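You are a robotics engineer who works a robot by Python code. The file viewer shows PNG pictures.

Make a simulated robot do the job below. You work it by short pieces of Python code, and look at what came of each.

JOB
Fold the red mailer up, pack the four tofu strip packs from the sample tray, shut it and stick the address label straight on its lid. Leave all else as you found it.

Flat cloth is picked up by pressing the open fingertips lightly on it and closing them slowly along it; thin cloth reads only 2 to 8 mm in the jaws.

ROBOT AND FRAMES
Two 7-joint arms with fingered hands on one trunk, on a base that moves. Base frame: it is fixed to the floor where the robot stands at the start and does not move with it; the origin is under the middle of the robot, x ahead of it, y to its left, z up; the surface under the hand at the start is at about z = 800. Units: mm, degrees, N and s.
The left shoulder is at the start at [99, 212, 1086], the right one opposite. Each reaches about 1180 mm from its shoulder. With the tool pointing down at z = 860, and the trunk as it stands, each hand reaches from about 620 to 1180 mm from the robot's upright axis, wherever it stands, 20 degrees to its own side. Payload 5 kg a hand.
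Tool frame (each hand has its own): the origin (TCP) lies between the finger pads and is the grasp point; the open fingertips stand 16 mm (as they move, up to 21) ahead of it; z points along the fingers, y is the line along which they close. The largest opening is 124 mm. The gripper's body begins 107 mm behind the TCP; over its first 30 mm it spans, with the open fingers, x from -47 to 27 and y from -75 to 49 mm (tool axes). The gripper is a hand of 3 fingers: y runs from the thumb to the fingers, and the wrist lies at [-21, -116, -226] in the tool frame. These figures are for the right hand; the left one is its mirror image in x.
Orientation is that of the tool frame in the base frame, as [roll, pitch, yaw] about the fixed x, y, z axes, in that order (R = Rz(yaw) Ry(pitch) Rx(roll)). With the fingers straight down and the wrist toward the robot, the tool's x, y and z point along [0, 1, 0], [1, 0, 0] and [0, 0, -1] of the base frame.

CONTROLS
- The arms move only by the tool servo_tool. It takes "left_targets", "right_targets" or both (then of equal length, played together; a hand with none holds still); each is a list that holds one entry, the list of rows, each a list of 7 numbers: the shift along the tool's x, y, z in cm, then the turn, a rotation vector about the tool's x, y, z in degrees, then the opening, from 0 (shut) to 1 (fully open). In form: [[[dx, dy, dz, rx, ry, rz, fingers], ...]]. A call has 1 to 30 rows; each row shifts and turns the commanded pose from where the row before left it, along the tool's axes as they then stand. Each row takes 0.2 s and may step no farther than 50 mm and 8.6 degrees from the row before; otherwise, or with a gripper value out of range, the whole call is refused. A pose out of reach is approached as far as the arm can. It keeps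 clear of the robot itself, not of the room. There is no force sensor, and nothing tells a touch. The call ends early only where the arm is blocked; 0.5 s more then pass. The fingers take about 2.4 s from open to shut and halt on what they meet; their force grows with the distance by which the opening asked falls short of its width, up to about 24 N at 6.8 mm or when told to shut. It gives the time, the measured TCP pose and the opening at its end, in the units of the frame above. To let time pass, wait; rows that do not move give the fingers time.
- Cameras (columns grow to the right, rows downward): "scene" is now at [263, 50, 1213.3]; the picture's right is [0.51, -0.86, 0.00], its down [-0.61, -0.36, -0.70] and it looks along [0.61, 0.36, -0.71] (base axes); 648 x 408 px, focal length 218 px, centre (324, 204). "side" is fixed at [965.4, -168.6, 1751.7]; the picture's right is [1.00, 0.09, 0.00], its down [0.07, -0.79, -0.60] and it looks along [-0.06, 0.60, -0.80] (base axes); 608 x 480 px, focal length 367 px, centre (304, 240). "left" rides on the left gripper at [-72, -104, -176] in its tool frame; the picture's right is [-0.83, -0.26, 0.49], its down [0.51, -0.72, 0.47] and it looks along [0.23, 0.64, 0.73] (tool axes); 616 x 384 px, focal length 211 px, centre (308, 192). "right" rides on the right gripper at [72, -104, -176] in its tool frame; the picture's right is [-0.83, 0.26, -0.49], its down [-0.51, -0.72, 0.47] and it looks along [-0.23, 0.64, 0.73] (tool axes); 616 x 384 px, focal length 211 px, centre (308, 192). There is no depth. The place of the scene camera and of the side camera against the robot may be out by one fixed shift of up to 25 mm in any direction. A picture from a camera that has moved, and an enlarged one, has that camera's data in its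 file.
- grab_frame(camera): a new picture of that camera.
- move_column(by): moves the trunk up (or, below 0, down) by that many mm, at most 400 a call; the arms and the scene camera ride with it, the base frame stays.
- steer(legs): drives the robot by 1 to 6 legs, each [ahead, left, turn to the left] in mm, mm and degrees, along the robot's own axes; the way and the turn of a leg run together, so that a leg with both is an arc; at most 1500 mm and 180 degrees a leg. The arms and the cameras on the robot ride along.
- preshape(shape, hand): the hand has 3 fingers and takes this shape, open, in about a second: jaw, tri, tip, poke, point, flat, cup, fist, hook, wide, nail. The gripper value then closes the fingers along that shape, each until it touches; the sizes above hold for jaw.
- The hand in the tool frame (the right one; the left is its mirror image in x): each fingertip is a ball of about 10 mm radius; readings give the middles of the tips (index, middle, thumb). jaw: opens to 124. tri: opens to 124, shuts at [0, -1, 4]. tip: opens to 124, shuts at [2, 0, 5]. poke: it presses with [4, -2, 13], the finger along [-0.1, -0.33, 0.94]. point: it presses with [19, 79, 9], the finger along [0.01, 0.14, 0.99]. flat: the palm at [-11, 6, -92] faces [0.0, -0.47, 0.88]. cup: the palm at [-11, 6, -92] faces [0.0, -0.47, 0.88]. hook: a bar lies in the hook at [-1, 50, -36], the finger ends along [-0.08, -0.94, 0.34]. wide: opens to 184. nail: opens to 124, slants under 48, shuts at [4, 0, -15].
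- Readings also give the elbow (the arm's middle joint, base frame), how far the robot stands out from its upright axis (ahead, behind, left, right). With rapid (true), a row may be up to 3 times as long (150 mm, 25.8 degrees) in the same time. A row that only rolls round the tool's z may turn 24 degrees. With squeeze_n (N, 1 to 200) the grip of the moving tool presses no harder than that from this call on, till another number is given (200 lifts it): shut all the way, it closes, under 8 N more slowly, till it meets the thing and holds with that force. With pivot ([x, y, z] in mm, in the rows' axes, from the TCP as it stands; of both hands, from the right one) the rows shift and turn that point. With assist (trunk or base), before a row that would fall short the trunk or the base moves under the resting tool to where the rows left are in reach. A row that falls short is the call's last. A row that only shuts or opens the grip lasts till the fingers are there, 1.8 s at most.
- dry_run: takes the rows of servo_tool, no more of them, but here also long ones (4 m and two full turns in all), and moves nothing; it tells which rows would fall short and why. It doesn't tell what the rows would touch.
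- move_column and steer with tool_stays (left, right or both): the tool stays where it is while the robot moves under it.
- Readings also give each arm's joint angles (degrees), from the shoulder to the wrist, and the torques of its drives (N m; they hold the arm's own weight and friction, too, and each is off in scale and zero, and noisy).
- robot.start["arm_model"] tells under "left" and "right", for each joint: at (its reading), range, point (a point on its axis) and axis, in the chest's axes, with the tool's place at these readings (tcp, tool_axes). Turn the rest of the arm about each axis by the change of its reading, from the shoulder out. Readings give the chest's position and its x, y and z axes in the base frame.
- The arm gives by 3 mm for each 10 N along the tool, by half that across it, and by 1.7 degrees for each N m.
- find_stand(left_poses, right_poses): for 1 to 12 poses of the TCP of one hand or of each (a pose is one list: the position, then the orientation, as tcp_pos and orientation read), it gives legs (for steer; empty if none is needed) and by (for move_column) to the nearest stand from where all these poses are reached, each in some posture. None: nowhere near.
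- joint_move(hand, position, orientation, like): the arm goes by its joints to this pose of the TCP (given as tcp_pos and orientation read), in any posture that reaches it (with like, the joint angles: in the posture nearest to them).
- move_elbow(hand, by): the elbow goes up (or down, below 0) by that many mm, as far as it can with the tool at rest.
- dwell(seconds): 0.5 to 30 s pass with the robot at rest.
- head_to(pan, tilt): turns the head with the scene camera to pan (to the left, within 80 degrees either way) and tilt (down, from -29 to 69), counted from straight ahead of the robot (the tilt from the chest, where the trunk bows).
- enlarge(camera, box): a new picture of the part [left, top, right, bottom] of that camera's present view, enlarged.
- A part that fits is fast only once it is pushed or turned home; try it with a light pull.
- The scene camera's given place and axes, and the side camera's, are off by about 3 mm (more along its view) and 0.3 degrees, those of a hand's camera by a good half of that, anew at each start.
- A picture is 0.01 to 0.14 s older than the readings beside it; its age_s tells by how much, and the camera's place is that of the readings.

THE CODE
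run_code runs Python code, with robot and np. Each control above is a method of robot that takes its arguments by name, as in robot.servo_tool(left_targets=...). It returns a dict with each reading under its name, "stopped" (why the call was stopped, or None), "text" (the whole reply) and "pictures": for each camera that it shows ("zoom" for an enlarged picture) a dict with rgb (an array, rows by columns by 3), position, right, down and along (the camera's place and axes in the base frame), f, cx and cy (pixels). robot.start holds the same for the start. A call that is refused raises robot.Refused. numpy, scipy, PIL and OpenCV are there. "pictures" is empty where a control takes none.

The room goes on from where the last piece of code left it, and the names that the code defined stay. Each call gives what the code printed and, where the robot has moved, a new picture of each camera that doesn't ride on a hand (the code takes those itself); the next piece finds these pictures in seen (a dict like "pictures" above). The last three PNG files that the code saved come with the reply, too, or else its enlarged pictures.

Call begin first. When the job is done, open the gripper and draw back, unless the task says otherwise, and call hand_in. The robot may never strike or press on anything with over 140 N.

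Request:
begin()

```text
The code runs in /workdir/runs/start0.
clock: 0.0
left_tcp_pos: [489.2, 685.5, 1081.4]
left_orientation: [-179.9, 0.0, 90.0]
left_gripper_width: 123.7
left_shape: jaw
left_fingertips: [[-8.6, 71.5, 4.2], [16.3, 70.2, 4.2], [-0.1, -72.3, 1.7]]
left_joint angles: [26.0, 71.5, 60.5, 106.8, 81.2, -104.8, 0.6]
left_joint torques: [10.4, 38.1, 12.99, 2.66, -0.19, 1.03, 0.1]
left_elbow: [93.5, 676.3, 963.2]
right_tcp_pos: [663.8, 9.6, 1065.9]
right_orientation: [180.0, 0.0, 89.9]
right_gripper_width: 123.4
right_shape: jaw
right_fingertips: [[9.4, 71.0, 3.6], [-16.1, 72.0, 4.8], [0.1, -71.6, 2.3]]
right_joint angles: [121.7, 26.2, -57.1, 118.5, 60.6, -115.2, 74.7]
right_joint torques: [39.89, -1.75, 13.26, -2.39, -1.61, 0.26, -0.34]
right_elbow: [542.7, -397.8, 1072.4]
trunk travel left (down, up): [-275.0, 288.0]
robot x, y, heading: [-2.6, 0.2, 0.3]
stands out: [760.0, 297.0, 781.0, 485.0]
chest position: [83.6, 0.6, 1098.0]
chest axes: [[0.8074, 0.0, -0.59], [0.0, 1.0, 0.0], [0.59, 0.0, 0.8074]]
head pan, tilt: [30.4, 45.2]
at 0 s; pictures: scene, side
```

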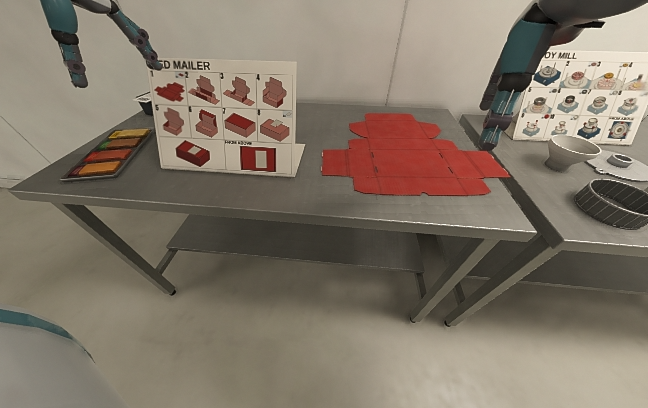

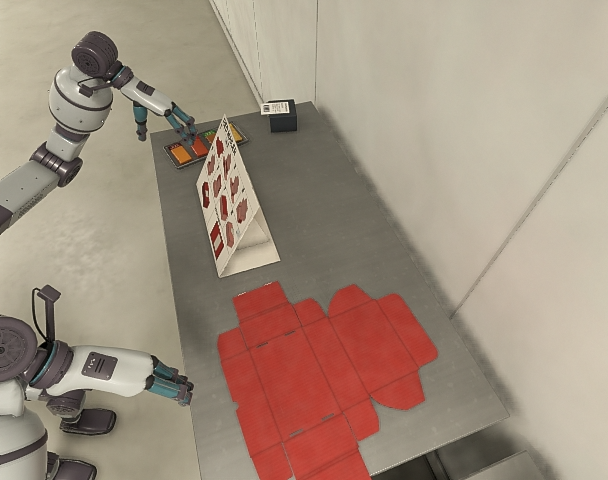

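```python
from PIL import Image
import cv2, json
def save(p,name):
    Image.fromarray(p['rgb'] if isinstance(p,dict) else p).save(name)
r=robot.enlarge(camera='scene',box=[145,55,305,180]); save(r['pictures']['zoom'],'a.png')
print(r['text'])
r=robot.enlarge(camera='scene',box=[310,100,520,210]); save(r['pictures']['zoom'],'b.png')
r=robot.enlarge(camera='side',box=[200,270,450,480]); save(r['pictures']['zoom'],'c.png')
print(robot.start.keys())
print(robot.start['arm_model'])
```

```text
3.26 times; it has an f, cx and cy of its own
dict_keys(['stopped', 'text', 'clock', 'left_tcp_pos', 'left_orientation', 'left_gripper_width', 'left_shape', 'left_fingertips', 'left_joint angles', 'left_joint torques', 'left_elbow', 'right_tcp_pos', 'right_orientation', 'right_gripper_width', 'right_shape', 'right_fingertips', 'right_joint angles', 'right_joint torques', 'right_elbow', 'trunk travel left (down, up)', 'robot x, y, heading', 'stands out', 'chest position', 'chest axes', 'head pan, tilt', 'pictures', 'arm_model'])
{'left': {'at': [26.05, 71.52, 60.5, 106.8, 81.17, -104.76, 0.6], 'range': [[-66.0, 170.0], [-23.0, 147.0], [-147.0, 147.0], [2.0, 144.0], [-164.0, 164.0], [-115.0, 115.0], [-172.0, 172.0]], 'point': [[20.0, 127.9, 0.0], [20.0, 211.7, 0.0], [40.0, 347.8, -40.9], [89.5, 675.4, -101.8], [100.2, 709.4, 39.5], [111.1, 706.4, 339.6], [163.8, 706.4, 323.7]], 'axis': [[0.0, -1.0, 0.0], [0.8984, 0.0, 0.4391], [-0.1392, -0.9484, 0.2848], [0.987, -0.1561, -0.0375], [-0.0364, 0.01, -0.9993], [-0.003, -0.9999, -0.0099], [-0.9571, 0.0, 0.2897]], 'slides': [False, False, False, False, False, False, False], 'tcp': [337.7, 685.1, 225.8], 'tool_axes': [[0.0, 1.0, -0.0001], [0.8074, 0.0001, 0.59], [0.59, -0.0001, -0.8074]]}, 'right': {'at': [121.67, 26.24, -57.14, 118.54, 60.58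, -115.17, 74.71], 'range': [[-66.0, 170.0], [-23.0, 147.0], [-147.0, 147.0], [2.0, 144.0], [-164.0, 164.0], [-115.0, 115.0], [-172.0, 172.0]], 'point': [[20.0, -128.0, 0.0], [20.0, -211.7, 0.0], [129.6, -275.2, 67.6], [386.3, -396.2, 248.9], [363.3, -273.8, 324.7], [261.9, -11.6, 430.4], [314.6, -11.6, 414.4]], 'axis': [[0.0, -1.0, 0.0], [0.5251, 0.0, -0.8511], [0.7634, -0.4421, 0.471], [-0.6452, -0.4866, 0.589], [-0.3374, 0.8731, 0.3518], [0.2801, -0.2637, 0.923], [0.9569, -0.0002, -0.2905]], 'slides': [False, False, False, False, False, False, False], 'tcp': [488.4, 9.7, 316.5], 'tool_axes': [[0.0002, 1.0, 0.0], [0.8078, -0.0002, 0.5894], [0.5894, -0.0001, -0.8078]]}}
at 0 s; pictures: a.png, b.png, c.png
```

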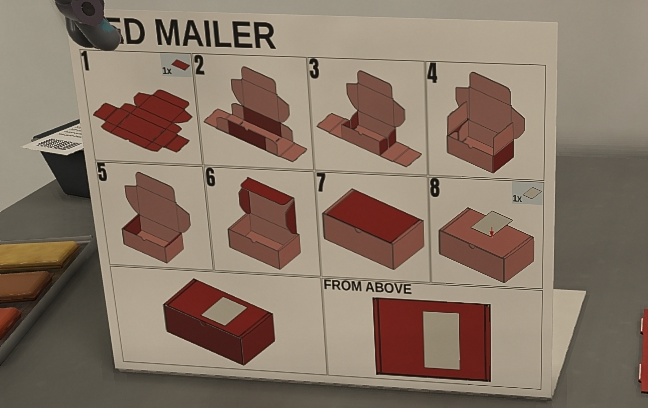

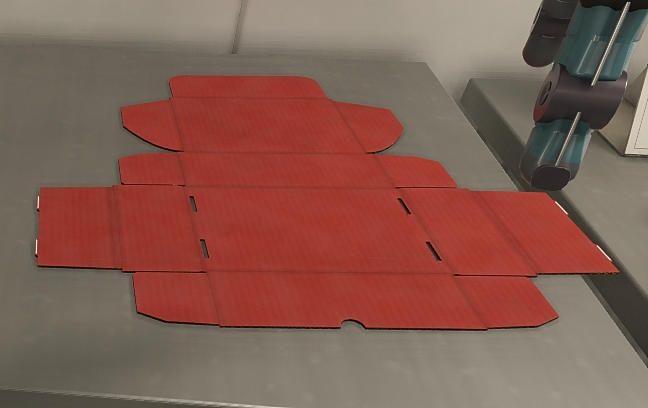

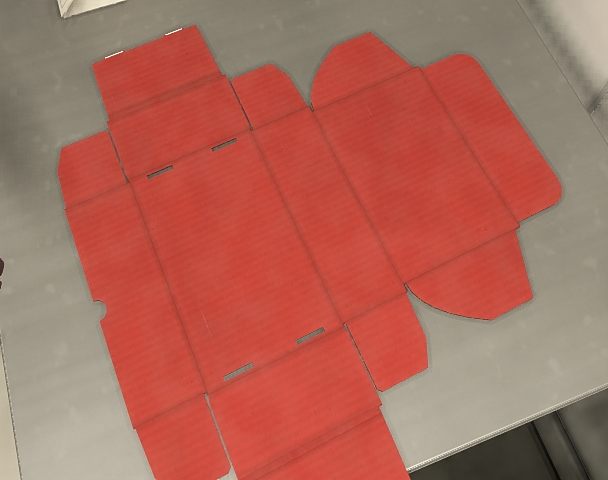

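```python
r=robot.enlarge(camera='scene',box=[148,66,228,116]); save(r['pictures']['zoom'],'a.png')
r=robot.enlarge(camera='scene',box=[218,66,298,116]); save(r['pictures']['zoom'],'b.png')
r=robot.enlarge(camera='scene',box=[152,100,232,150]); save(r['pictures']['zoom'],'c.png')
```

```text
at 0 s; pictures: a.png, b.png, c.png
```

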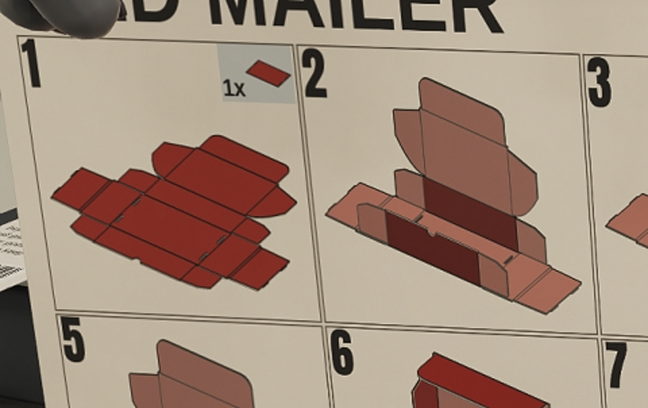

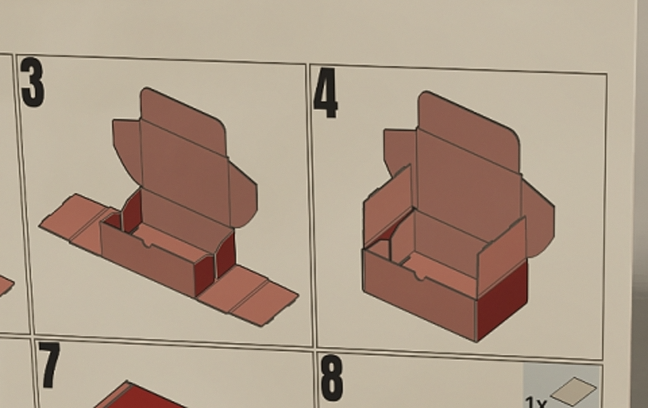

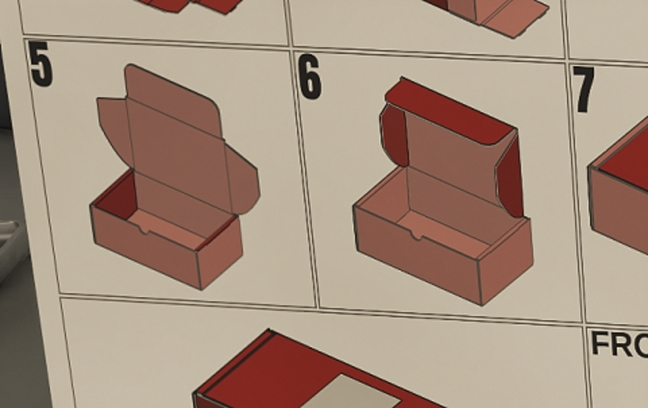

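```python
r=robot.enlarge(camera='scene',box=[208,104,298,178]); save(r['pictures']['zoom'],'a.png')
r=robot.enlarge(camera='side',box=[150,80,310,190]); save(r['pictures']['zoom'],'b.png')
r=robot.enlarge(camera='scene',box=[50,80,190,190]); save(r['pictures']['zoom'],'c.png')
```

```text
at 0 s; pictures: a.png, b.png, c.png
```

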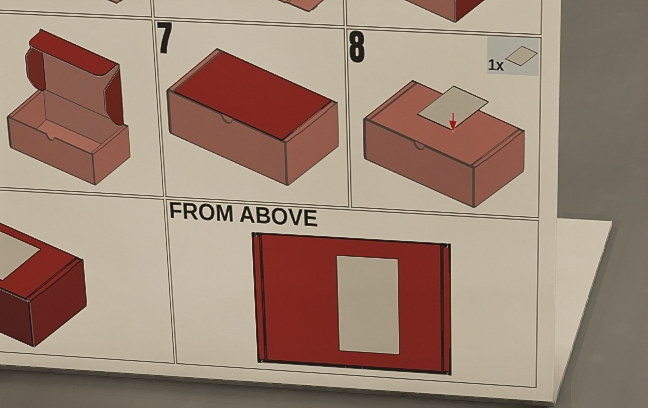

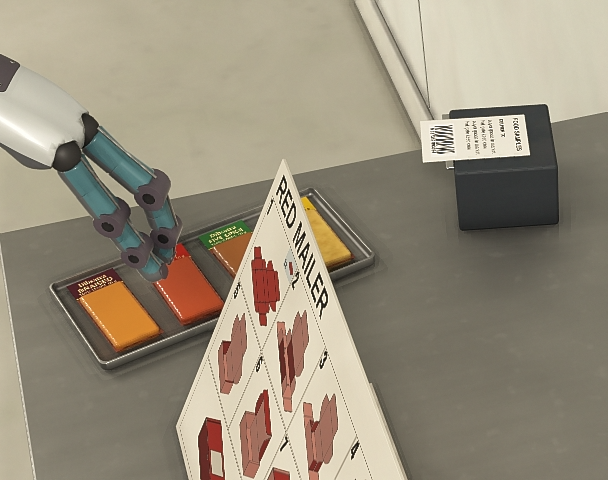

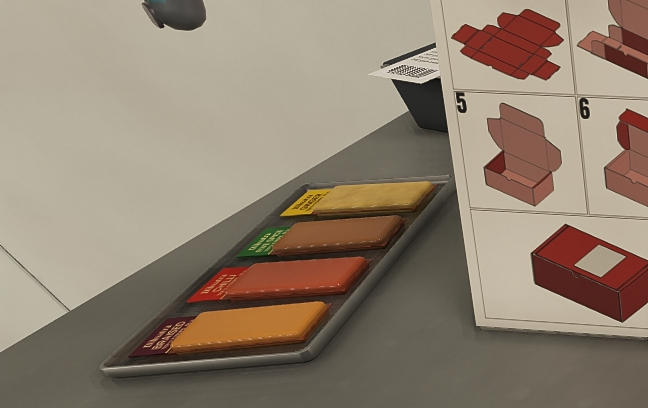

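```python
from scipy.spatial.transform import Rotation as Rot
np.set_printoptions(precision=1,suppress=True,linewidth=150)
def ray(p,u,v):
    d=np.array(p['along'])+(u-p['cx'])/p['f']*np.array(p['right'])+(v-p['cy'])/p['f']*np.array(p['down'])
    return np.array(p['position'],float),d/np.linalg.norm(d)
def onz(p,u,v,z=800):
    o,d=ray(p,u,v); return o+d*(z-o[2])/d[2]
def proj(p,X):
    d=np.array(X,float)-np.array(p['position']); z=d@np.array(p['along'])
    return np.stack([p['cx']+p['f']*(d@np.array(p['right']))/z,p['cy']+p['f']*(d@np.array(p['down']))/z],-1)
def tri(*obs):
    A=np.zeros((3,3));b=np.zeros(3);rs=[]
    for p,u,v in obs:
        o,d=ray(p,u,v);M=np.eye(3)-np.outer(d,d);A+=M;b+=M@o;rs.append((o,M))
    X=np.linalg.solve(A,b)
    return X,[round(float(np.linalg.norm(M@(X-o))),1) for o,M in rs]
def grab(c): 
    r=robot.grab_frame(camera=c); return r['pictures'][c]
def zoom(c,box): return robot.enlarge(camera=c,box=[int(b) for b in box])['pictures']['zoom']
L=grab('left');R=grab('right')
save(L,'a.png');save(R,'b.png')
S0=robot.start['pictures']['scene'];D0=robot.start['pictures']['side']
print({k:v for k,v in S0.items() if k!='rgb'})
print({k:v for k,v in R.items() if k!='rgb'})
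zs=zoom('scene',[310,100,520,210]);zd=zoom('side',[200,270,450,480])
pairs={'slotA':((192,204),(224,145)),'slotB':((204,249),(160,172)),'slotC':((404,206),(310,335)),'slotD':((433,251),(238,372)),'notch':((353,321),(106,309)),'lidR':((372,153),(406,288)),'lidL':((181,152),(312,110))}
for k,(a,b) in pairs.items():
    print(k,tri((zs,*a),(zd,*b)),onz(zs,*a),onz(zd,*b))
```

```text
{'position': array([ 263. ,   50. , 1213.3]), 'right': array([ 0.5, -0.9,  0. ]), 'down': array([-0.6, -0.4, -0.7]), 'along': array([ 0.6,  0.4, -0.7]), 'f': 218.5, 'cx': 324.0, 'cy': 204.0, 'age_s': 0.043}
{'position': array([ 560.9,   81.6, 1242.8]), 'right': array([ 0.3, -0.8,  0.5]), 'down': array([-0.7, -0.5, -0.5]), 'along': array([ 0.6, -0.2, -0.7]), 'f': 211.0, 'cx': 308.0, 'cy': 192.0, 'age_s': 0.028}
slotA (array([890.8, 228.8, 807.4]), [2.8, 2.8]) [903.9 235.2 800. ] [890.3 228.9 800. ]
slotB (array([820.7, 188.6, 807.2]), [2.2, 2.2]) [831.7 193.5 800. ] [819.7 189.  800. ]
slotC (array([1003.5,   30.2,  807.9]), [1.8, 1.8]) [1019.    31.5  800. ] [1003.6   30.   800. ]
slotD (array([933.1, -10.2, 807.6]), [2.4, 2.4]) [946.8  -9.  800. ] [932.5 -11.3 800. ]
notch (array([788.1,  35.8, 806.2]), [1.7, 1.7]) [796.8  37.2 800. ] [786.8  35.4 800. ]
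lidR (array([1102.7,   84.8,  809.3]), [1.2, 1.2]) [1122.8   86.8  800. ] [1103.9   86.   800. ]
lidL (array([992.2, 283.2, 806.8]), [2.5, 2.5]) [1006.2  290.1  800. ] [992.5 283.6 800. ]
at 0 s; pictures: a.png, b.png
```

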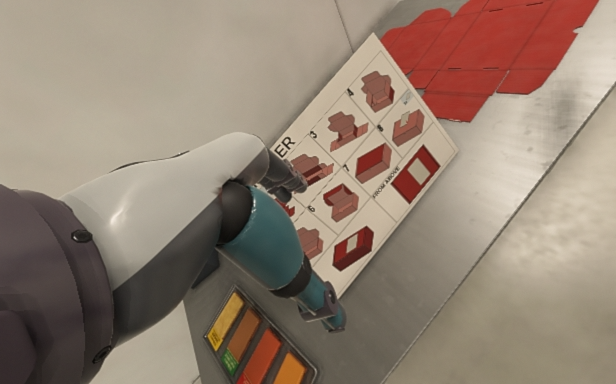

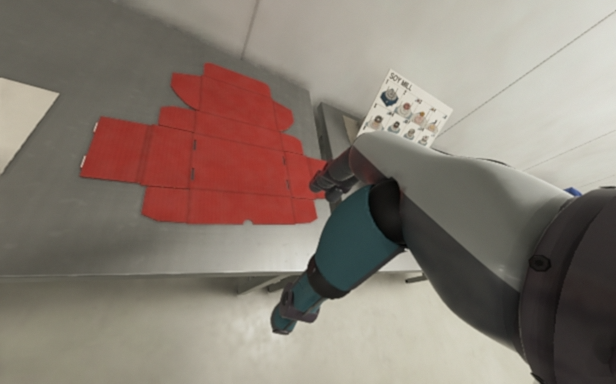

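```python
zr=zoom('right',[70,50,350,240]);save(zr,'a.png')
zl=zoom('left',[370,0,616,150]);save(zl,'b.png')
```

```text
at 0 s; pictures: a.png, b.png
```

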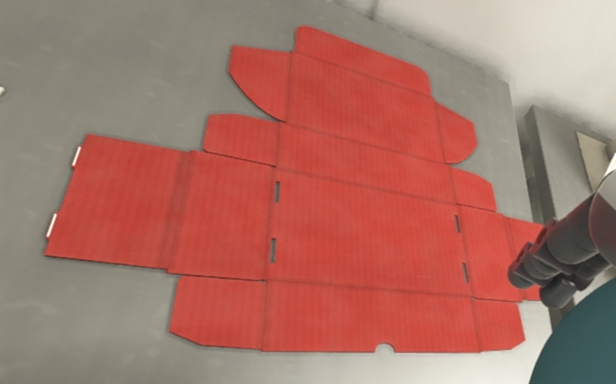

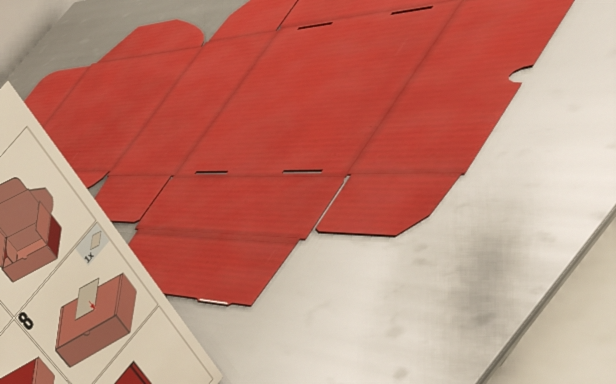

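```python
hp={'slotA':((277,192),(212,172)),'slotB':((273,251),(303,171)),'slotC':((457,224),(315,26)),'slotD':((465,273),(412,10)),'notch':((385,344),(510,77))}
for k,(a,b) in hp.items():
    X,e=tri((zr,*a),(zl,*b)); Y,_=tri((zs,*pairs[k][0]),(zd,*pairs[k][1]))
    print(k,X,e,Y,X-Y, onz(zr,*a,802),onz(zl,*b,802))
```

```text
slotA [890.1 243.7 799.5] [0.6, 0.6] [890.8 228.8 807.4] [-0.6 14.9 -7.9] [887.6 242.5 802. ] [888.3 245.5 802. ]
slotB [819.6 203.4 799.1] [0.8, 0.8] [820.7 188.6 807.2] [-1.1 14.8 -8.1] [816.9 202.3 802. ] [817.9 205.8 802. ]
slotC [1005.5   42.8  797.4] [0.5, 0.5] [1003.5   30.2  807.9] [  2.   12.6 -10.6] [1000.2   43.1  802. ] [1000.1   48.2  802. ]
slotD [934.6   2.1 797.2] [1.0, 1.0] [933.1 -10.2 807.6] [  1.5  12.3 -10.4] [929.3   2.8 802. ] [930.2   8.  802. ]
notch [787.   50.7 795. ] [1.2, 1.2] [788.1  35.8 806.2] [ -1.1  14.9 -11.2] [782.3  50.9 802. ] [782.4  58.9 802. ]
at 0 s; pictures: none, as the robot has not moved
```

```python
SH=np.array([0,14,-9.])
def fix(p):
    q=dict(p);q['position']=np.array(p['position'])+SH;return q
TH=np.radians(29.8);C0=np.array([912.4,123,0.])
def RZ(a): return Rot.from_euler('z',a,degrees=True).as_matrix()
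RT=RZ(29.8)
def T2B(x): return C0+np.array(x,float)@RT.T
def B2T(x): return (np.array(x,float)-C0)@RT
def ortho(p,z,xr=(-200,400),yr=(-350,350),s=1.4,grid=50):
    # picture: up = +x(T), left = +y(T)
    H=int((xr[1]-xr[0])*s);W=int((yr[1]-yr[0])*s)
    vv,uu=np.mgrid[0:H,0:W]
    X=np.stack([xr[1]-vv/s,yr[1]-uu/s,np.full(vv.shape,float(z))],-1)
    uv=proj(p,T2B(X)).astype(np.float32)
    im=cv2.remap(p['rgb'],uv[...,0]-0.5,uv[...,1]-0.5,cv2.INTER_CUBIC).copy()
    if grid:
        ov=im.copy()
        for x in range(int(np.ceil(xr[0]/grid))*grid,xr[1]+1,grid):
            v=int((xr[1]-x)*s);cv2.line(ov,(0,v),(W,v),(0,255,255),1);cv2.putText(im,str(x),(2,v-2),0,0.4,(255,255,0),1);cv2.putText(ov,str(x),(2,v-2),0,0.4,(255,255,0),1)
        for y in range(int(np.ceil(yr[0]/grid))*grid,yr[1]+1,grid):
            u=int((yr[1]-y)*s);cv2.line(ov,(u,0),(u,H),(0,255,255),1);cv2.putText(im,str(y),(u+2,12),0,0.4,(255,255,0),1);cv2.putText(ov,str(y),(u+2,12),0,0.4,(255,255,0),1)
        im=cv2.addWeighted(im,0.75,ov,0.25,0)
    return im
save(ortho(fix(zd),799),'a.png');save(ortho(zr,799),'b.png')
save(ortho(fix(D0),798,(-400,600),(-500,1300),0.6,100),'c.png')
```

```text
at 0 s; pictures: a.png, b.png, c.png
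```

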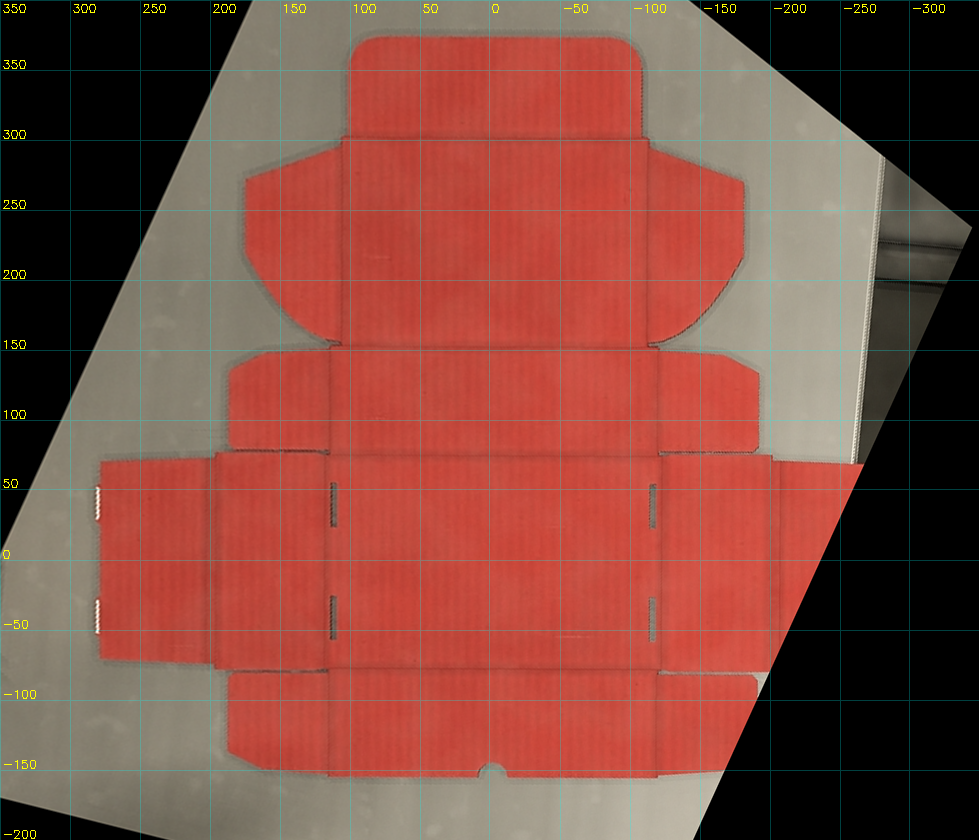

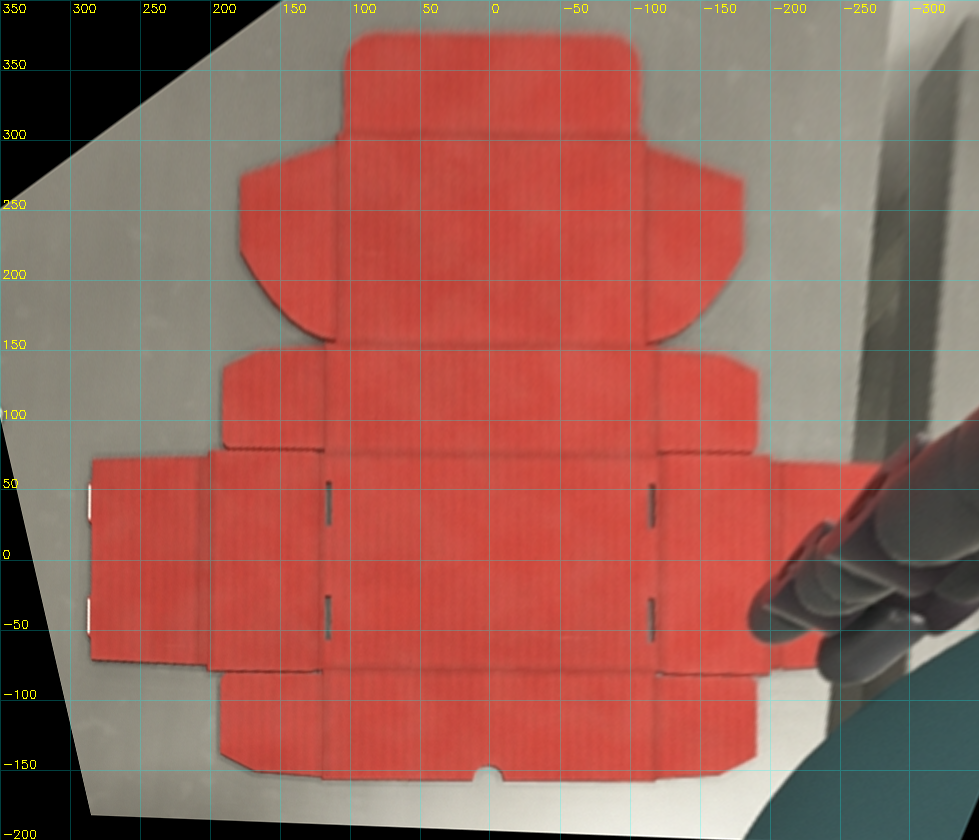

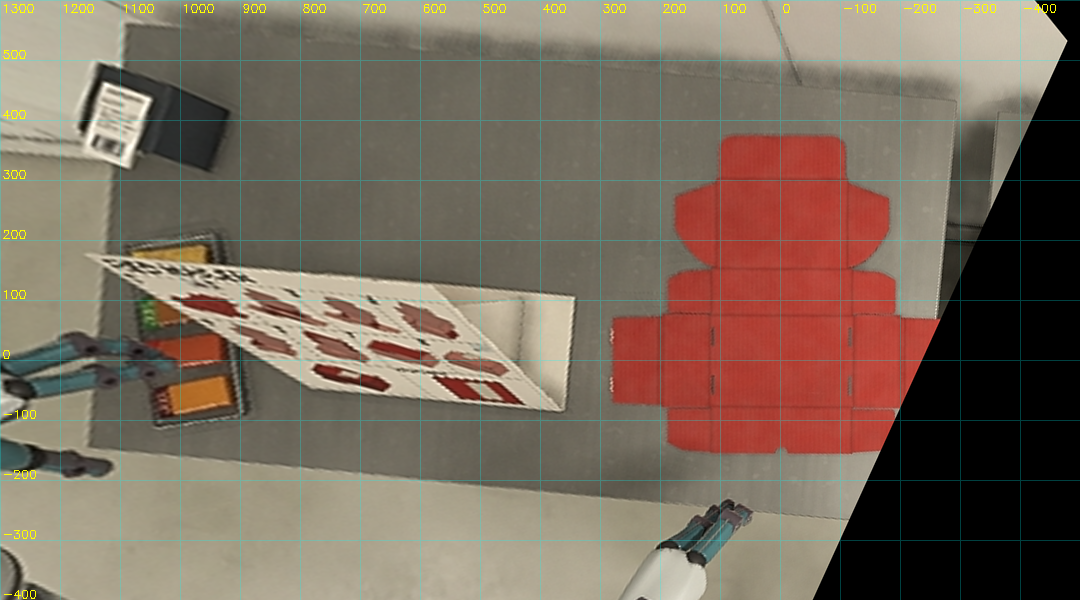

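```python
print('card top',tri((fix(S0),296,62),(fix(D0),262,205)), tri((fix(S0),149,58),(fix(D0),225,115)))
ST=dict(robot.start)
def upd(r):
    for k,v in r.items():
        if k not in('pictures','text'): ST[k]=v
    return r
def meas(h):
    return np.array(ST[h+'_tcp_pos'],float),Rot.from_euler('xyz',ST[h+'_orientation'],degrees=True).as_matrix()
tgt=T2B([-860,0,0]);print(tgt)
x,y,hd=ST['robot x, y, heading']
d=RZ(-hd)@(tgt-np.array([x,y,0]))
r=upd(robot.steer(legs=[[0,float(d[1]),0],[float(d[0]),0,0],[0,0,29.8-hd]]))
print(r['text'])
r=upd(robot.head_to(pan=0,tilt=35))
```

```text
card top (array([ 801.4,  464.4, 1059. ]), [1.3, 1.3]) (array([ 625.3,  828. , 1061.9]), [0.4, 0.4])
[ 166.1 -304.4    0. ]
clock: 6.7
left_tcp_pos: [489.4, 451.1, 1081.8]
left_orientation: [-179.9, 0.0, 90.1]
left_gripper_width: 123.7
left_shape: jaw
left_fingertips: [[-8.6, 71.5, 4.2], [16.3, 70.2, 4.2], [-0.1, -72.3, 1.7]]
left_joint angles: [26.0, 71.5, 60.5, 106.8, 81.2, -104.8, 0.6]
left_joint torques: [9.99, 38.39, 12.94, 2.53, -0.11, 0.99, 0.06]
left_elbow: [95.6, 438.9, 963.5]
right_tcp_pos: [663.8, -224.9, 1065.4]
right_orientation: [180.0, 0.0, 89.9]
right_gripper_width: 123.6
right_shape: jaw
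right_fingertips: [[9.4, 71.0, 3.6], [-16.1, 72.0, 4.8], [0.1, -71.6, 2.3]]
right_joint angles: [121.7, 26.2, -57.1, 118.5, 60.6, -115.2, 74.7]
right_joint torques: [39.89, -1.57, 13.27, -2.58, -1.64, 0.24, -0.34]
right_elbow: [541.5, -629.7, 1070.1]
trunk travel left (down, up): [-275.0, 288.0]
robot x, y, heading: [-0.9, -232.8, 0.3]
stands out: [760.0, 297.0, 781.0, 485.0]
chest position: [83.1, -233.6, 1097.7]
chest axes: [[0.8074, 0.0006, -0.59], [-0.0008, 1.0, 0.0], [0.59, 0.0005, 0.8074]]
head pan, tilt: [30.4, 45.2]
stopped in leg 1: the robot was blocked (the scanner: something stands in the base's way); the commanded pose is now the measured one
at 8 s; pictures: scene, side
```

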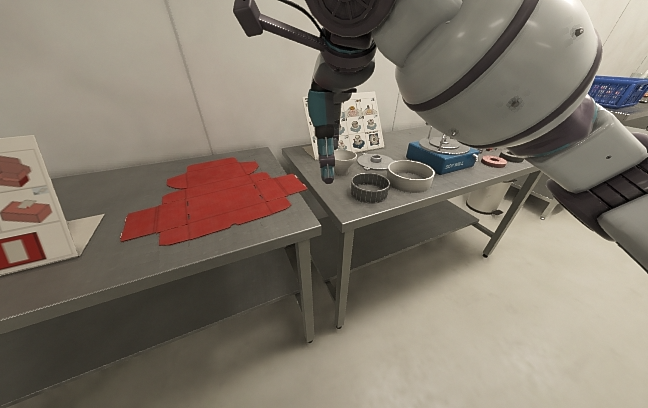

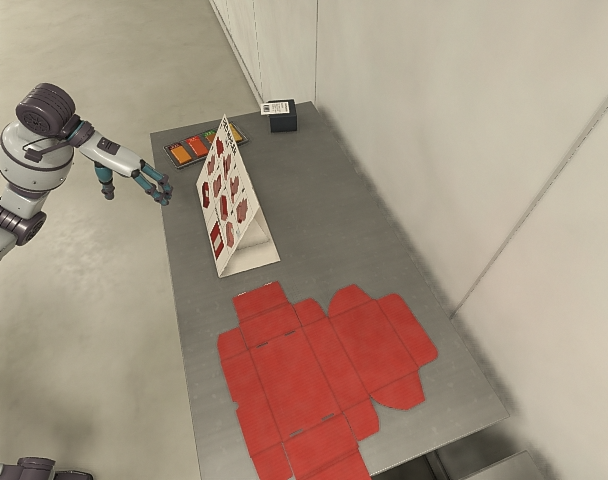

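```python
r=upd(robot.head_to(pan=-75,tilt=55)); A=grab('scene');save(A,'a.png')
r=upd(robot.head_to(pan=-30,tilt=65)); B=grab('scene');save(B,'b.png')
r=upd(robot.head_to(pan=0,tilt=35))
```

```text
at 13 s; pictures: scene, side, a.png, b.png
```

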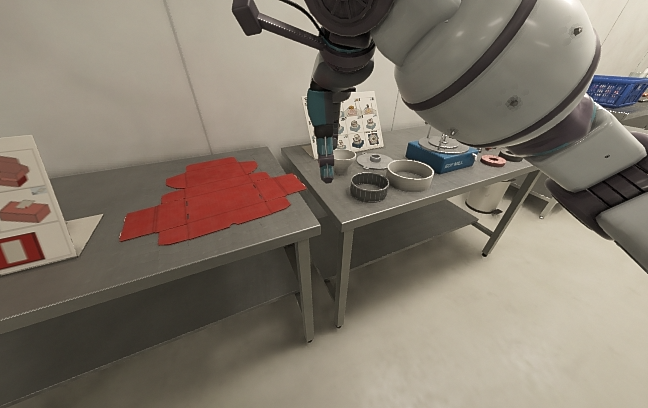

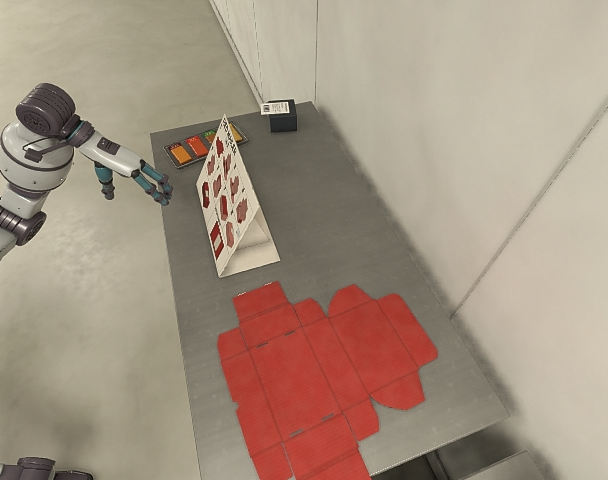

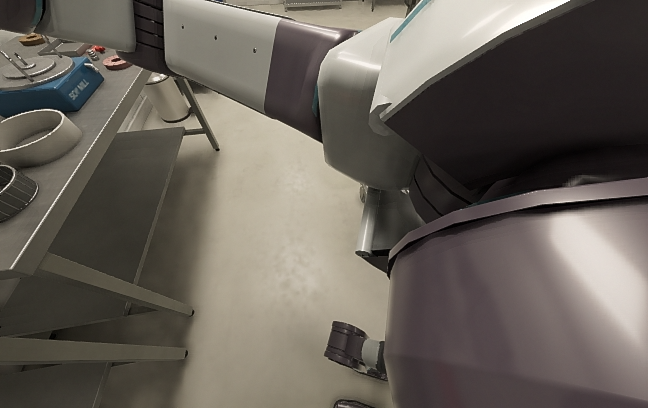

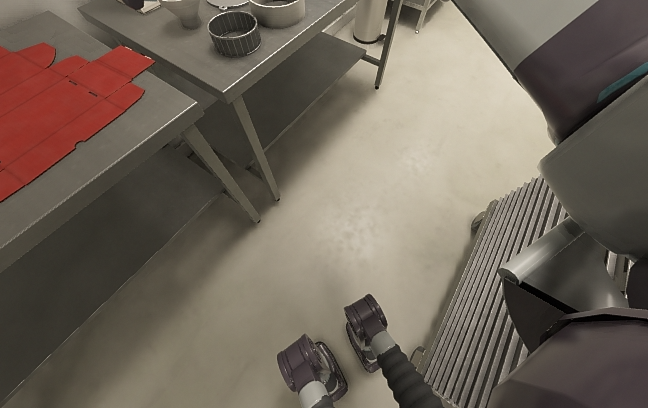

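```python
Bf=fix(B);Af=fix(A)
for nm,uv,z in [('wheel1',(478,225),30),('wheel2',(418,355),50),('shelf corner',(493,200),150),('shelf near',(415,380),150),('foot R',(368,368),10),('foot L',(343,385),10),('tableleg',(257,220),0),('leg2',(276,200),0)]:
    X=onz(Bf,*uv,z);print(nm,X,B2T(X))
X,e=tri((Bf,508,275),(Af,363,253));print('handle',X,e,B2T(X))
for z in (700,800,900,1000): print(z,onz(Bf,508,275,z),onz(Bf,570,222,z))
print(B2T([-0.9,-232.8,0]))
r=upd(robot.head_to(pan=-80,tilt=69)); A=grab('scene');save(A,'a.png')
save(zoom('scene',[200,0,520,400]),'b.png')
r=upd(robot.head_to(pan=0,tilt=35))
```

```text
wheel1 [  163.1 -1194.8    30. ] [-1305.1  -771.2    30. ]
wheel2 [-129.5 -508.8   50. ] [-1218.1   -30.5    50. ]
shelf corner [  230.7 -1268.3   150. ] [-1283.   -868.5   150. ]
shelf near [-151.9 -424.9  150. ] [-1195.8    53.4   150. ]
foot R [ -70.3 -298.1   10. ] [-1062.    122.9    10. ]
foot L [ -65.8 -172.4   10. ] [-995.6  229.8   10. ]
tableleg [ 816.5 -145.4    0. ] [-216.6 -185.3    0. ]
leg2 [ 878.3 -293.3    0. ] [-236.5 -344.3    0. ]
handle [ 186.4 -388.6  998.7] [0.8, 0.8] [-884.2  -83.2  998.7]
700 [  97.9 -615.9  700. ] [ 106.9 -834.3  700. ]
800 [ 127.7 -540.   800. ] [ 134.9 -712.4  800. ]
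900 [ 157.6 -464.1  900. ] [ 162.8 -590.4  900. ]
1000 [ 187.4 -388.2 1000. ] [ 190.8 -468.5 1000. ]
[-969.4  145.1    0. ]
at 17 s; pictures: scene, side, a.png, b.png
```

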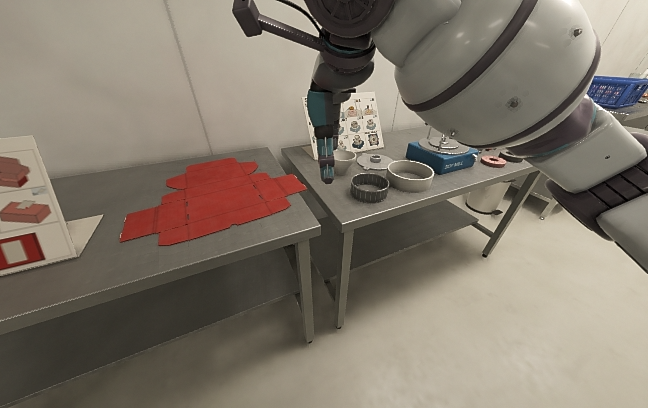

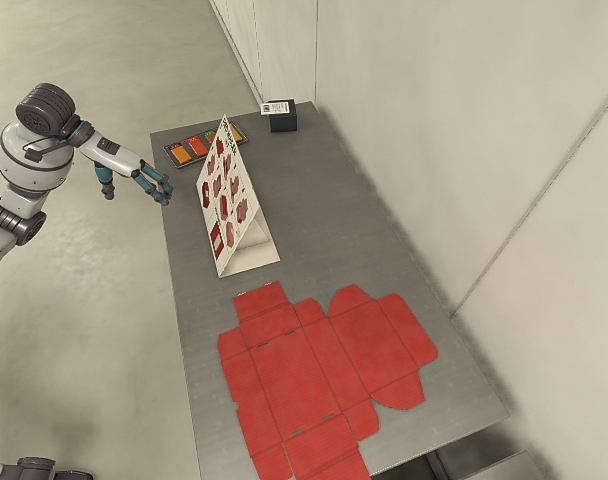

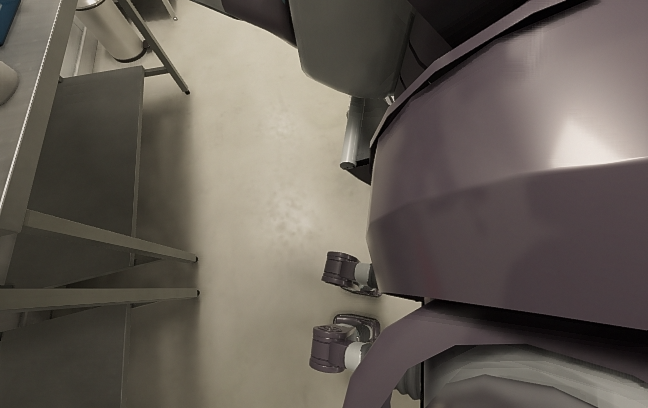

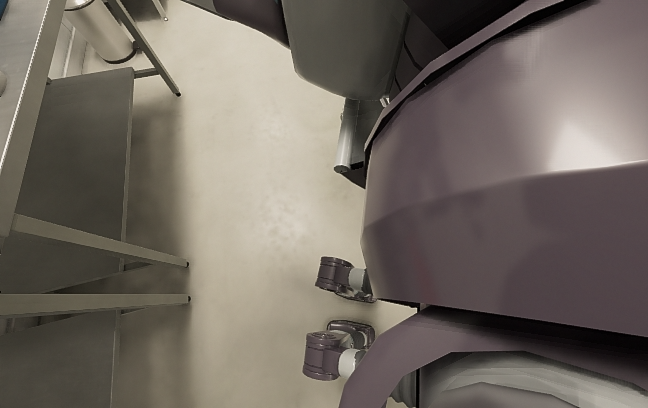

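```python
def steer_to(xT,yT,hdT=0,**kw):
    tgt=T2B([xT,yT,0]);x,y,hd=ST['robot x, y, heading']
    d=RZ(-hd)@(tgt-np.array([x,y,0]))
    r=upd(robot.steer(legs=[[float(d[0]),float(d[1]),0],[0,0,float(29.8+hdT-hd)]] if abs(29.8+hdT-hd)>0.7 else [[float(d[0]),float(d[1]),0]],**kw))
    x,y,hd=ST['robot x, y, heading'];print('stand',B2T([x,y,0]),hd-29.8,r['stopped'])
steer_to(-830,145,0)
steer_to(-830,0,0)
print(B2T(ST['left_tcp_pos']),B2T(ST['right_tcp_pos']))
```

```text
stand [-829.6  143.5    0. ] 0.3999999999999986 None
stand [-834.4    5.1    0. ] 0.1999999999999993 None
[-347.9  686.9 1081.3] [-169.    12.3 1065.5]
at 22 s; pictures: scene, side
```

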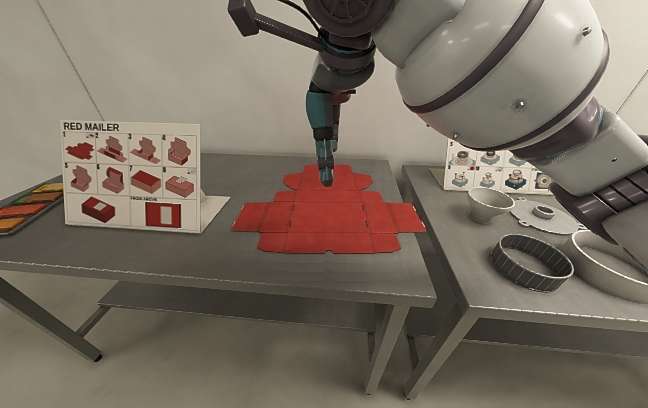

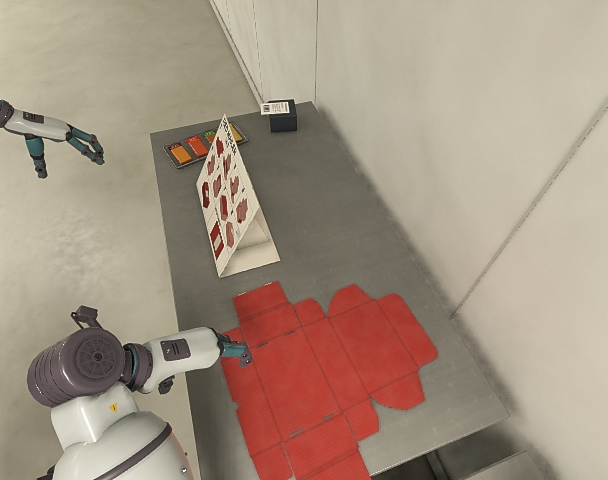

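```python
AM=robot.start['arm_model']
def fk(h,q,chest=None):
    m=AM[h];R=np.eye(3);t=np.zeros(3);pts=[];axs=[]
    for i in range(7):
        p=np.array(m['point'][i]);a=np.array(m['axis'][i]);a=a/np.linalg.norm(a)
        pts.append(R@p+t);axs.append(R@a)
        Ri=Rot.from_rotvec(a*np.radians(q[i]-m['at'][i])).as_matrix()
        t=t+R@(p-Ri@p);R=R@Ri
    P=R@np.array(m['tcp'])+t;Rt=R@np.array(m['tool_axes']).T
    cp=np.array(ST['chest position']);cR=np.array(ST['chest axes']).T
    if chest is not None: cp=cp+np.array([0,0,chest])
    return cR@P+cp,cR@Rt,np.array(pts)@cR.T+cp,np.array(axs)@cR.T
for h in('left','right'):
    P,Rm,pts,_=fk(h,ST[h+'_joint angles']);print(P,meas(h)[0]);print((pts-P)@Rm)
# tool orientation in T frame
R0=np.array([[0,1,0],[1,0,0],[0,0,-1.]]).T
def ori(yaw=0,tilt=0,roll=0):
    # yaw: about vertical (0: tool y ahead). tilt>0: fingers point toward tool +y (away from wrist). roll>0: fingers point to the left of that
    return RZ(yaw)@Rot.from_euler('x',roll,degrees=True).as_matrix()@Rot.from_euler('y',-tilt,degrees=True).as_matrix()@R0
def ortn(R):
    u,_,vt=np.linalg.svd(R);return u@vt
def measT(h):
    p,R=meas(h);return B2T(p),RT.T@R
CMD={}
def sync(h=None):
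    for k in ([h] if h else ['left','right']):
        p,R=measT(k);g=CMD[k][2] if k in CMD else 1.0
        CMD[k]=[p,R,g]
sync()
print(CMD)
r=upd(robot.preshape(shape='nail',hand='right'));print(r['right_fingertips'],r['right_gripper_width'])
r=upd(robot.servo_tool(right_targets=[[[0,0,0,0,0,0,0.3]]*3]));print(r['right_fingertips'],r['right_gripper_width']);CMD['right'][2]=0.3
save(zoom('right',[230,110,450,300]),'a.png')
save(zoom('scene',[280,90,380,200]),'b.png')
save(zoom('side',[180,310,270,390]),'c.png')
```

```text
[ 268.7  546.7 1080.5] [ 269.1  546.2 1081.3]
[[-557.2 -389.4   -4.6]
 [-473.4 -389.4   -4.7]
 [-337.3 -397.4   40.1]
 [  -9.7 -393.4  118.3]
 [  24.3 -301.5   10.4]
 [  21.3 -115.8 -225.5]
 [  21.3  -82.6 -181.6]]
[ 757.2   48.9 1065.7] [ 759.6   49.7 1065.5]
[[-137.9 -564.9  -19.9]
 [-221.6 -564.9  -19.9]
 [-285.  -436.5  -10. ]
 [-405.8 -122.1   -5.3]
 [-283.4  -96.1  -80.2]
 [ -21.3 -115.8 -225.5]
 [ -21.3  -82.7 -181.5]]
{'left': [array([-347.9,  686.9, 1081.3]), array([[-0.,  1.,  0.],
       [ 1.,  0.,  0.],
       [-0.,  0., -1.]]), 1.0], 'right': [array([-169. ,   12.3, 1065.5]), array([[ 0.,  1.,  0.],
       [ 1.,  0., -0.],
       [-0.,  0., -1.]]), 1.0]}
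[[1.9, 70.2, 3.5], [-13.1, -3.8, -55.1], [0.1, -71.6, 2.3]] 115.7
[[4.3, 27.3, -13.3], [-12.9, -4.5, -57.0], [2.8, -30.0, -15.9]] 36.8
at 26 s; pictures: scene, side, a.png, b.png, c.png
```

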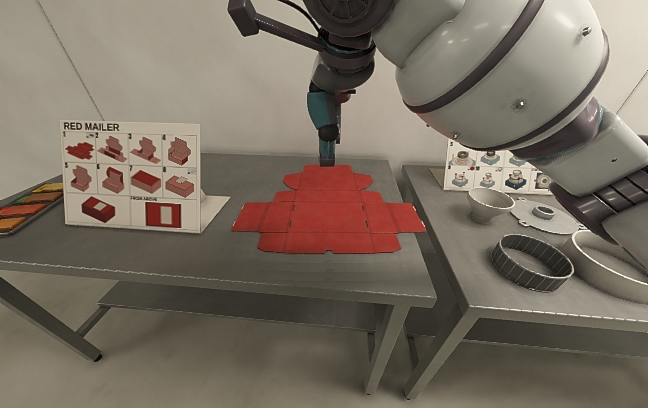

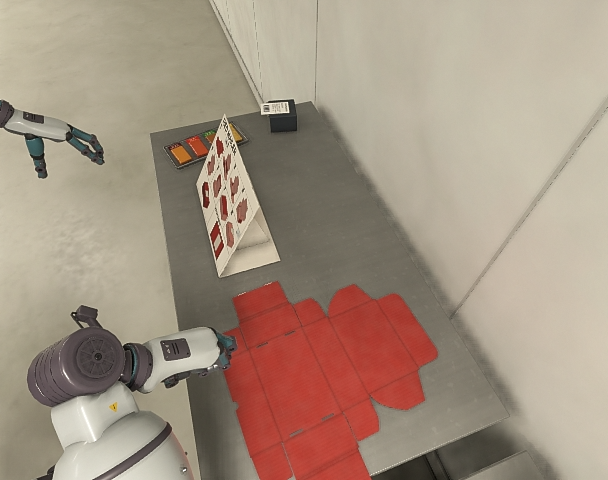

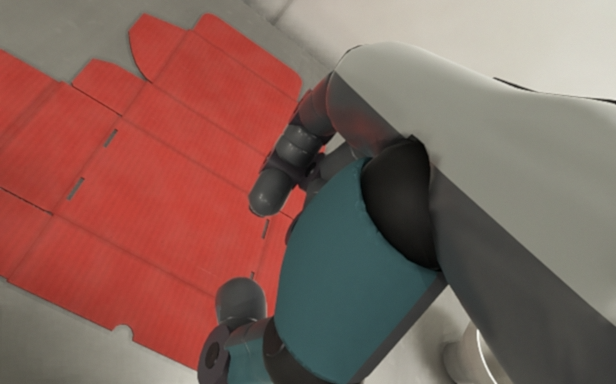

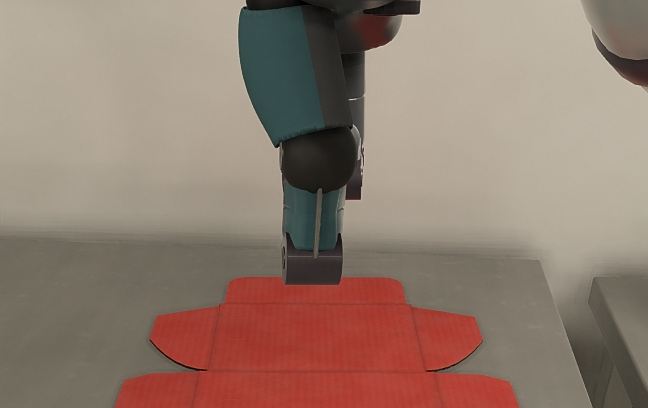

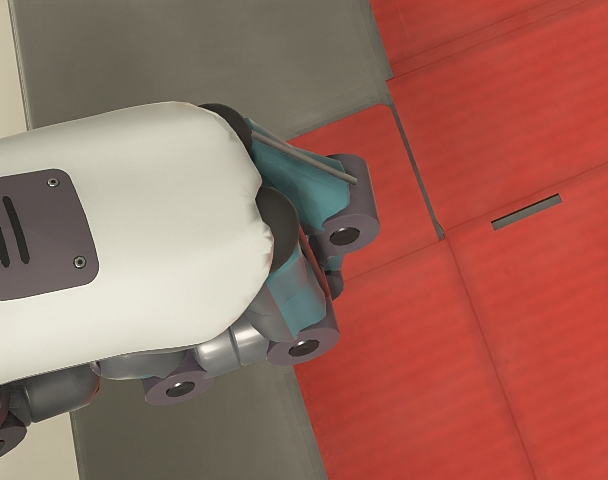

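```python
from scipy.spatial.transform import Slerp
def _interp(a,b,t):
    p=a[0]+(b[0]-a[0])*t
    rv=Rot.from_matrix(a[1].T@b[1]).as_rotvec()
    return [p,a[1]@Rot.from_rotvec(rv*t).as_matrix(),a[2]+(b[2]-a[2])*t]
def _norm(w,prev):
    w=list(w)+[None]*(3-len(w))
    return [np.array(w[0],float) if w[0] is not None else prev[0].copy(), w[1] if w[1] is not None else prev[1], w[2] if w[2] is not None else prev[2]]
def plan(left=None,right=None,step=30,astep=7):
    W={'left':left,'right':right};hs=[h for h in W if W[h] is not None]
    n=max(len(W[h]) for h in hs);cur={h:CMD[h] for h in hs};out={h:[] for h in hs}
    for i in range(n):
        nx={h:_norm(W[h][i],cur[h]) if i<len(W[h]) else cur[h] for h in hs}
        k=1
        for h in hs:
            k=max(k,int(np.ceil(np.linalg.norm(nx[h][0]-cur[h][0])/step-1e-6)),int(np.ceil(np.degrees(Rot.from_matrix(cur[h][1].T@nx[h][1]).magnitude())/astep-1e-6)))
        for h in hs:
            out[h]+=[_interp(cur[h],nx[h],(j+1)/k) for j in range(k)]
        cur=nx
    return out
def rows_of(start,poses):
    rows=[];c=start
    for w in poses:
        d=c[1].T@(w[0]-c[0])/10;rv=np.degrees(Rot.from_matrix(c[1].T@w[1]).as_rotvec())
        rows.append([float(x) for x in (*d,*rv,min(1,max(0,w[2])))]);c=w
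    return rows
def status(hs=('left','right')):
    for h in hs:
        p,R=measT(h);e=np.degrees(Rot.from_matrix(R@CMD[h][1].T).as_rotvec())
        print(h,'tcp',p,'err',p-CMD[h][0],'rot err',e,'w',ST[h+'_gripper_width'],'q',np.round(ST[h+'_joint angles']).astype(int))
def go(left=None,right=None,step=30,astep=7,quiet=False,**kw):
    out=plan(left,right,step,astep);hs=list(out);n=len(out[hs[0]])
    for s in range(0,n,30):
        args={h+'_targets':[rows_of(CMD[h],out[h][s:s+30])] for h in hs}
        r=upd(robot.servo_tool(**args,**kw))
        for h in hs: CMD[h]=list(out[h][min(s+30,n)-1])
        if r['stopped']:
            print('STOPPED',r['stopped'])
            status(hs)
            for h in hs: sync(h)
            raise RuntimeError('stopped')
        extra=[l for l in r['text'].split('\n') if not any(l.startswith(k) for k in('clock','left_','right_','trunk','robot x','stands','chest','head'))]
        if extra: print('NOTE',extra)
    if not quiet: status(hs)
    return r
def dry(left=None,right=None):
    W={'left':left,'right':right};args={}
    for h in W:
        if W[h] is None: continue
        c=CMD[h];ps=[]
        for w in W[h]: c=_norm(w,c);ps.append(c)
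        args[h+'_targets']=[rows_of(CMD[h],ps)]
    r=robot.dry_run(**args);print(r['text']);return r
def tips(h):
    p,R=measT(h);return np.array(ST[h+'_fingertips'])@R.T+p
def shape(h,s):
    r=upd(robot.preshape(shape=s,hand=h));CMD[h][2]=1.0;return r
dry(right=[([-230,-40,1030],ori(90))])
```

```text
every row is in reach
right fingertips at the last pose, as now bent (base frame): [[714.0, -4.0, 1044.0], [745.0, -24.0, 1087.0], [744.0, -54.0, 1046.0]]
at 26 s; pictures: scene, side
```

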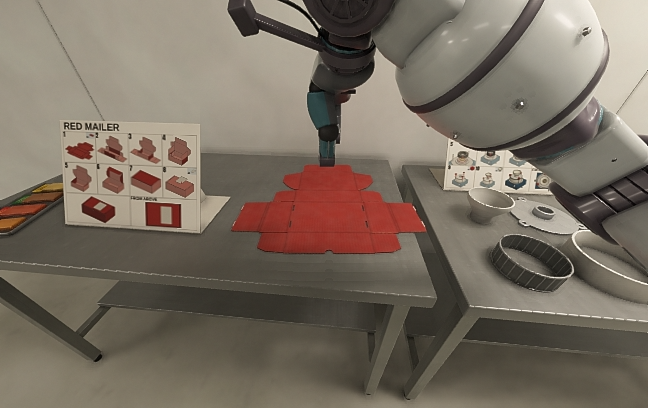

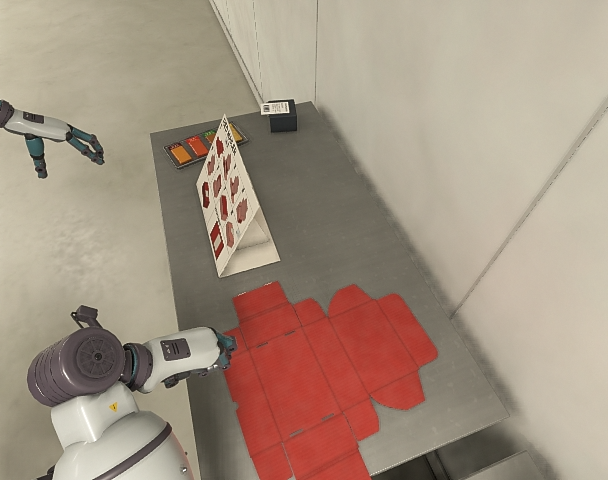

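```python
go(right=[([-230,0,1050],ori(90))])
def handview(h,cam='scene',yr=(-130,130),zr=(-130,40),s=2.4,x=0,grid=20):
    p,R=meas(h)
    P=fix(grab(cam))
    cs=np.array([[x,a,b] for a in yr for b in zr])@R.T+p
    uv=proj(P,cs);b=[max(0,uv[:,0].min()),max(0,uv[:,1].min()),uv[:,0].max(),uv[:,1].max()]
    Z=fix(zoom(cam,b))
    H=int((zr[1]-zr[0])*s);W=int((yr[1]-yr[0])*s);vv,uu=np.mgrid[0:H,0:W]
    X=np.stack([np.full(vv.shape,float(x)),yr[1]-uu/s,zr[0]+vv/s],-1)@R.T+p
    uv=proj(Z,X).astype(np.float32);im=cv2.remap(Z['rgb'],uv[...,0]-.5,uv[...,1]-.5,cv2.INTER_CUBIC).copy()
    ov=im.copy()
    for a in range(-120,121,grid):
        u=int((yr[1]-a)*s);cv2.line(ov,(u,0),(u,H),(0,255,255),1);cv2.putText(im,str(a),(u+2,10),0,0.35,(255,255,0),1)
    for a in range(-120,41,grid):
        v=int((a-zr[0])*s);cv2.line(ov,(0,v),(W,v),(0,255,255),1);cv2.putText(im,str(a),(2,v-2),0,0.35,(255,255,0),1)
    im=cv2.addWeighted(im,.8,ov,.2,0)
    for t in ST[h+'_fingertips']: cv2.circle(im,(int((yr[1]-t[1])*s),int((t[2]-zr[0])*s)),2,(255,0,255),-1)
    return im
save(handview('right'),'a.png')
```

```text
NOTE ["right joints allow a turn about the tool's z of: [180.0, -160.0]"]
right tcp [-231.2    1.2 1049.9] err [-1.2  1.2 -0.1] rot err [ 0.4 -0.3  0.2] w 37.3 q [113  35 -49 114 102 -88 -12]
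at 29 s; pictures: scene, side, a.png
```

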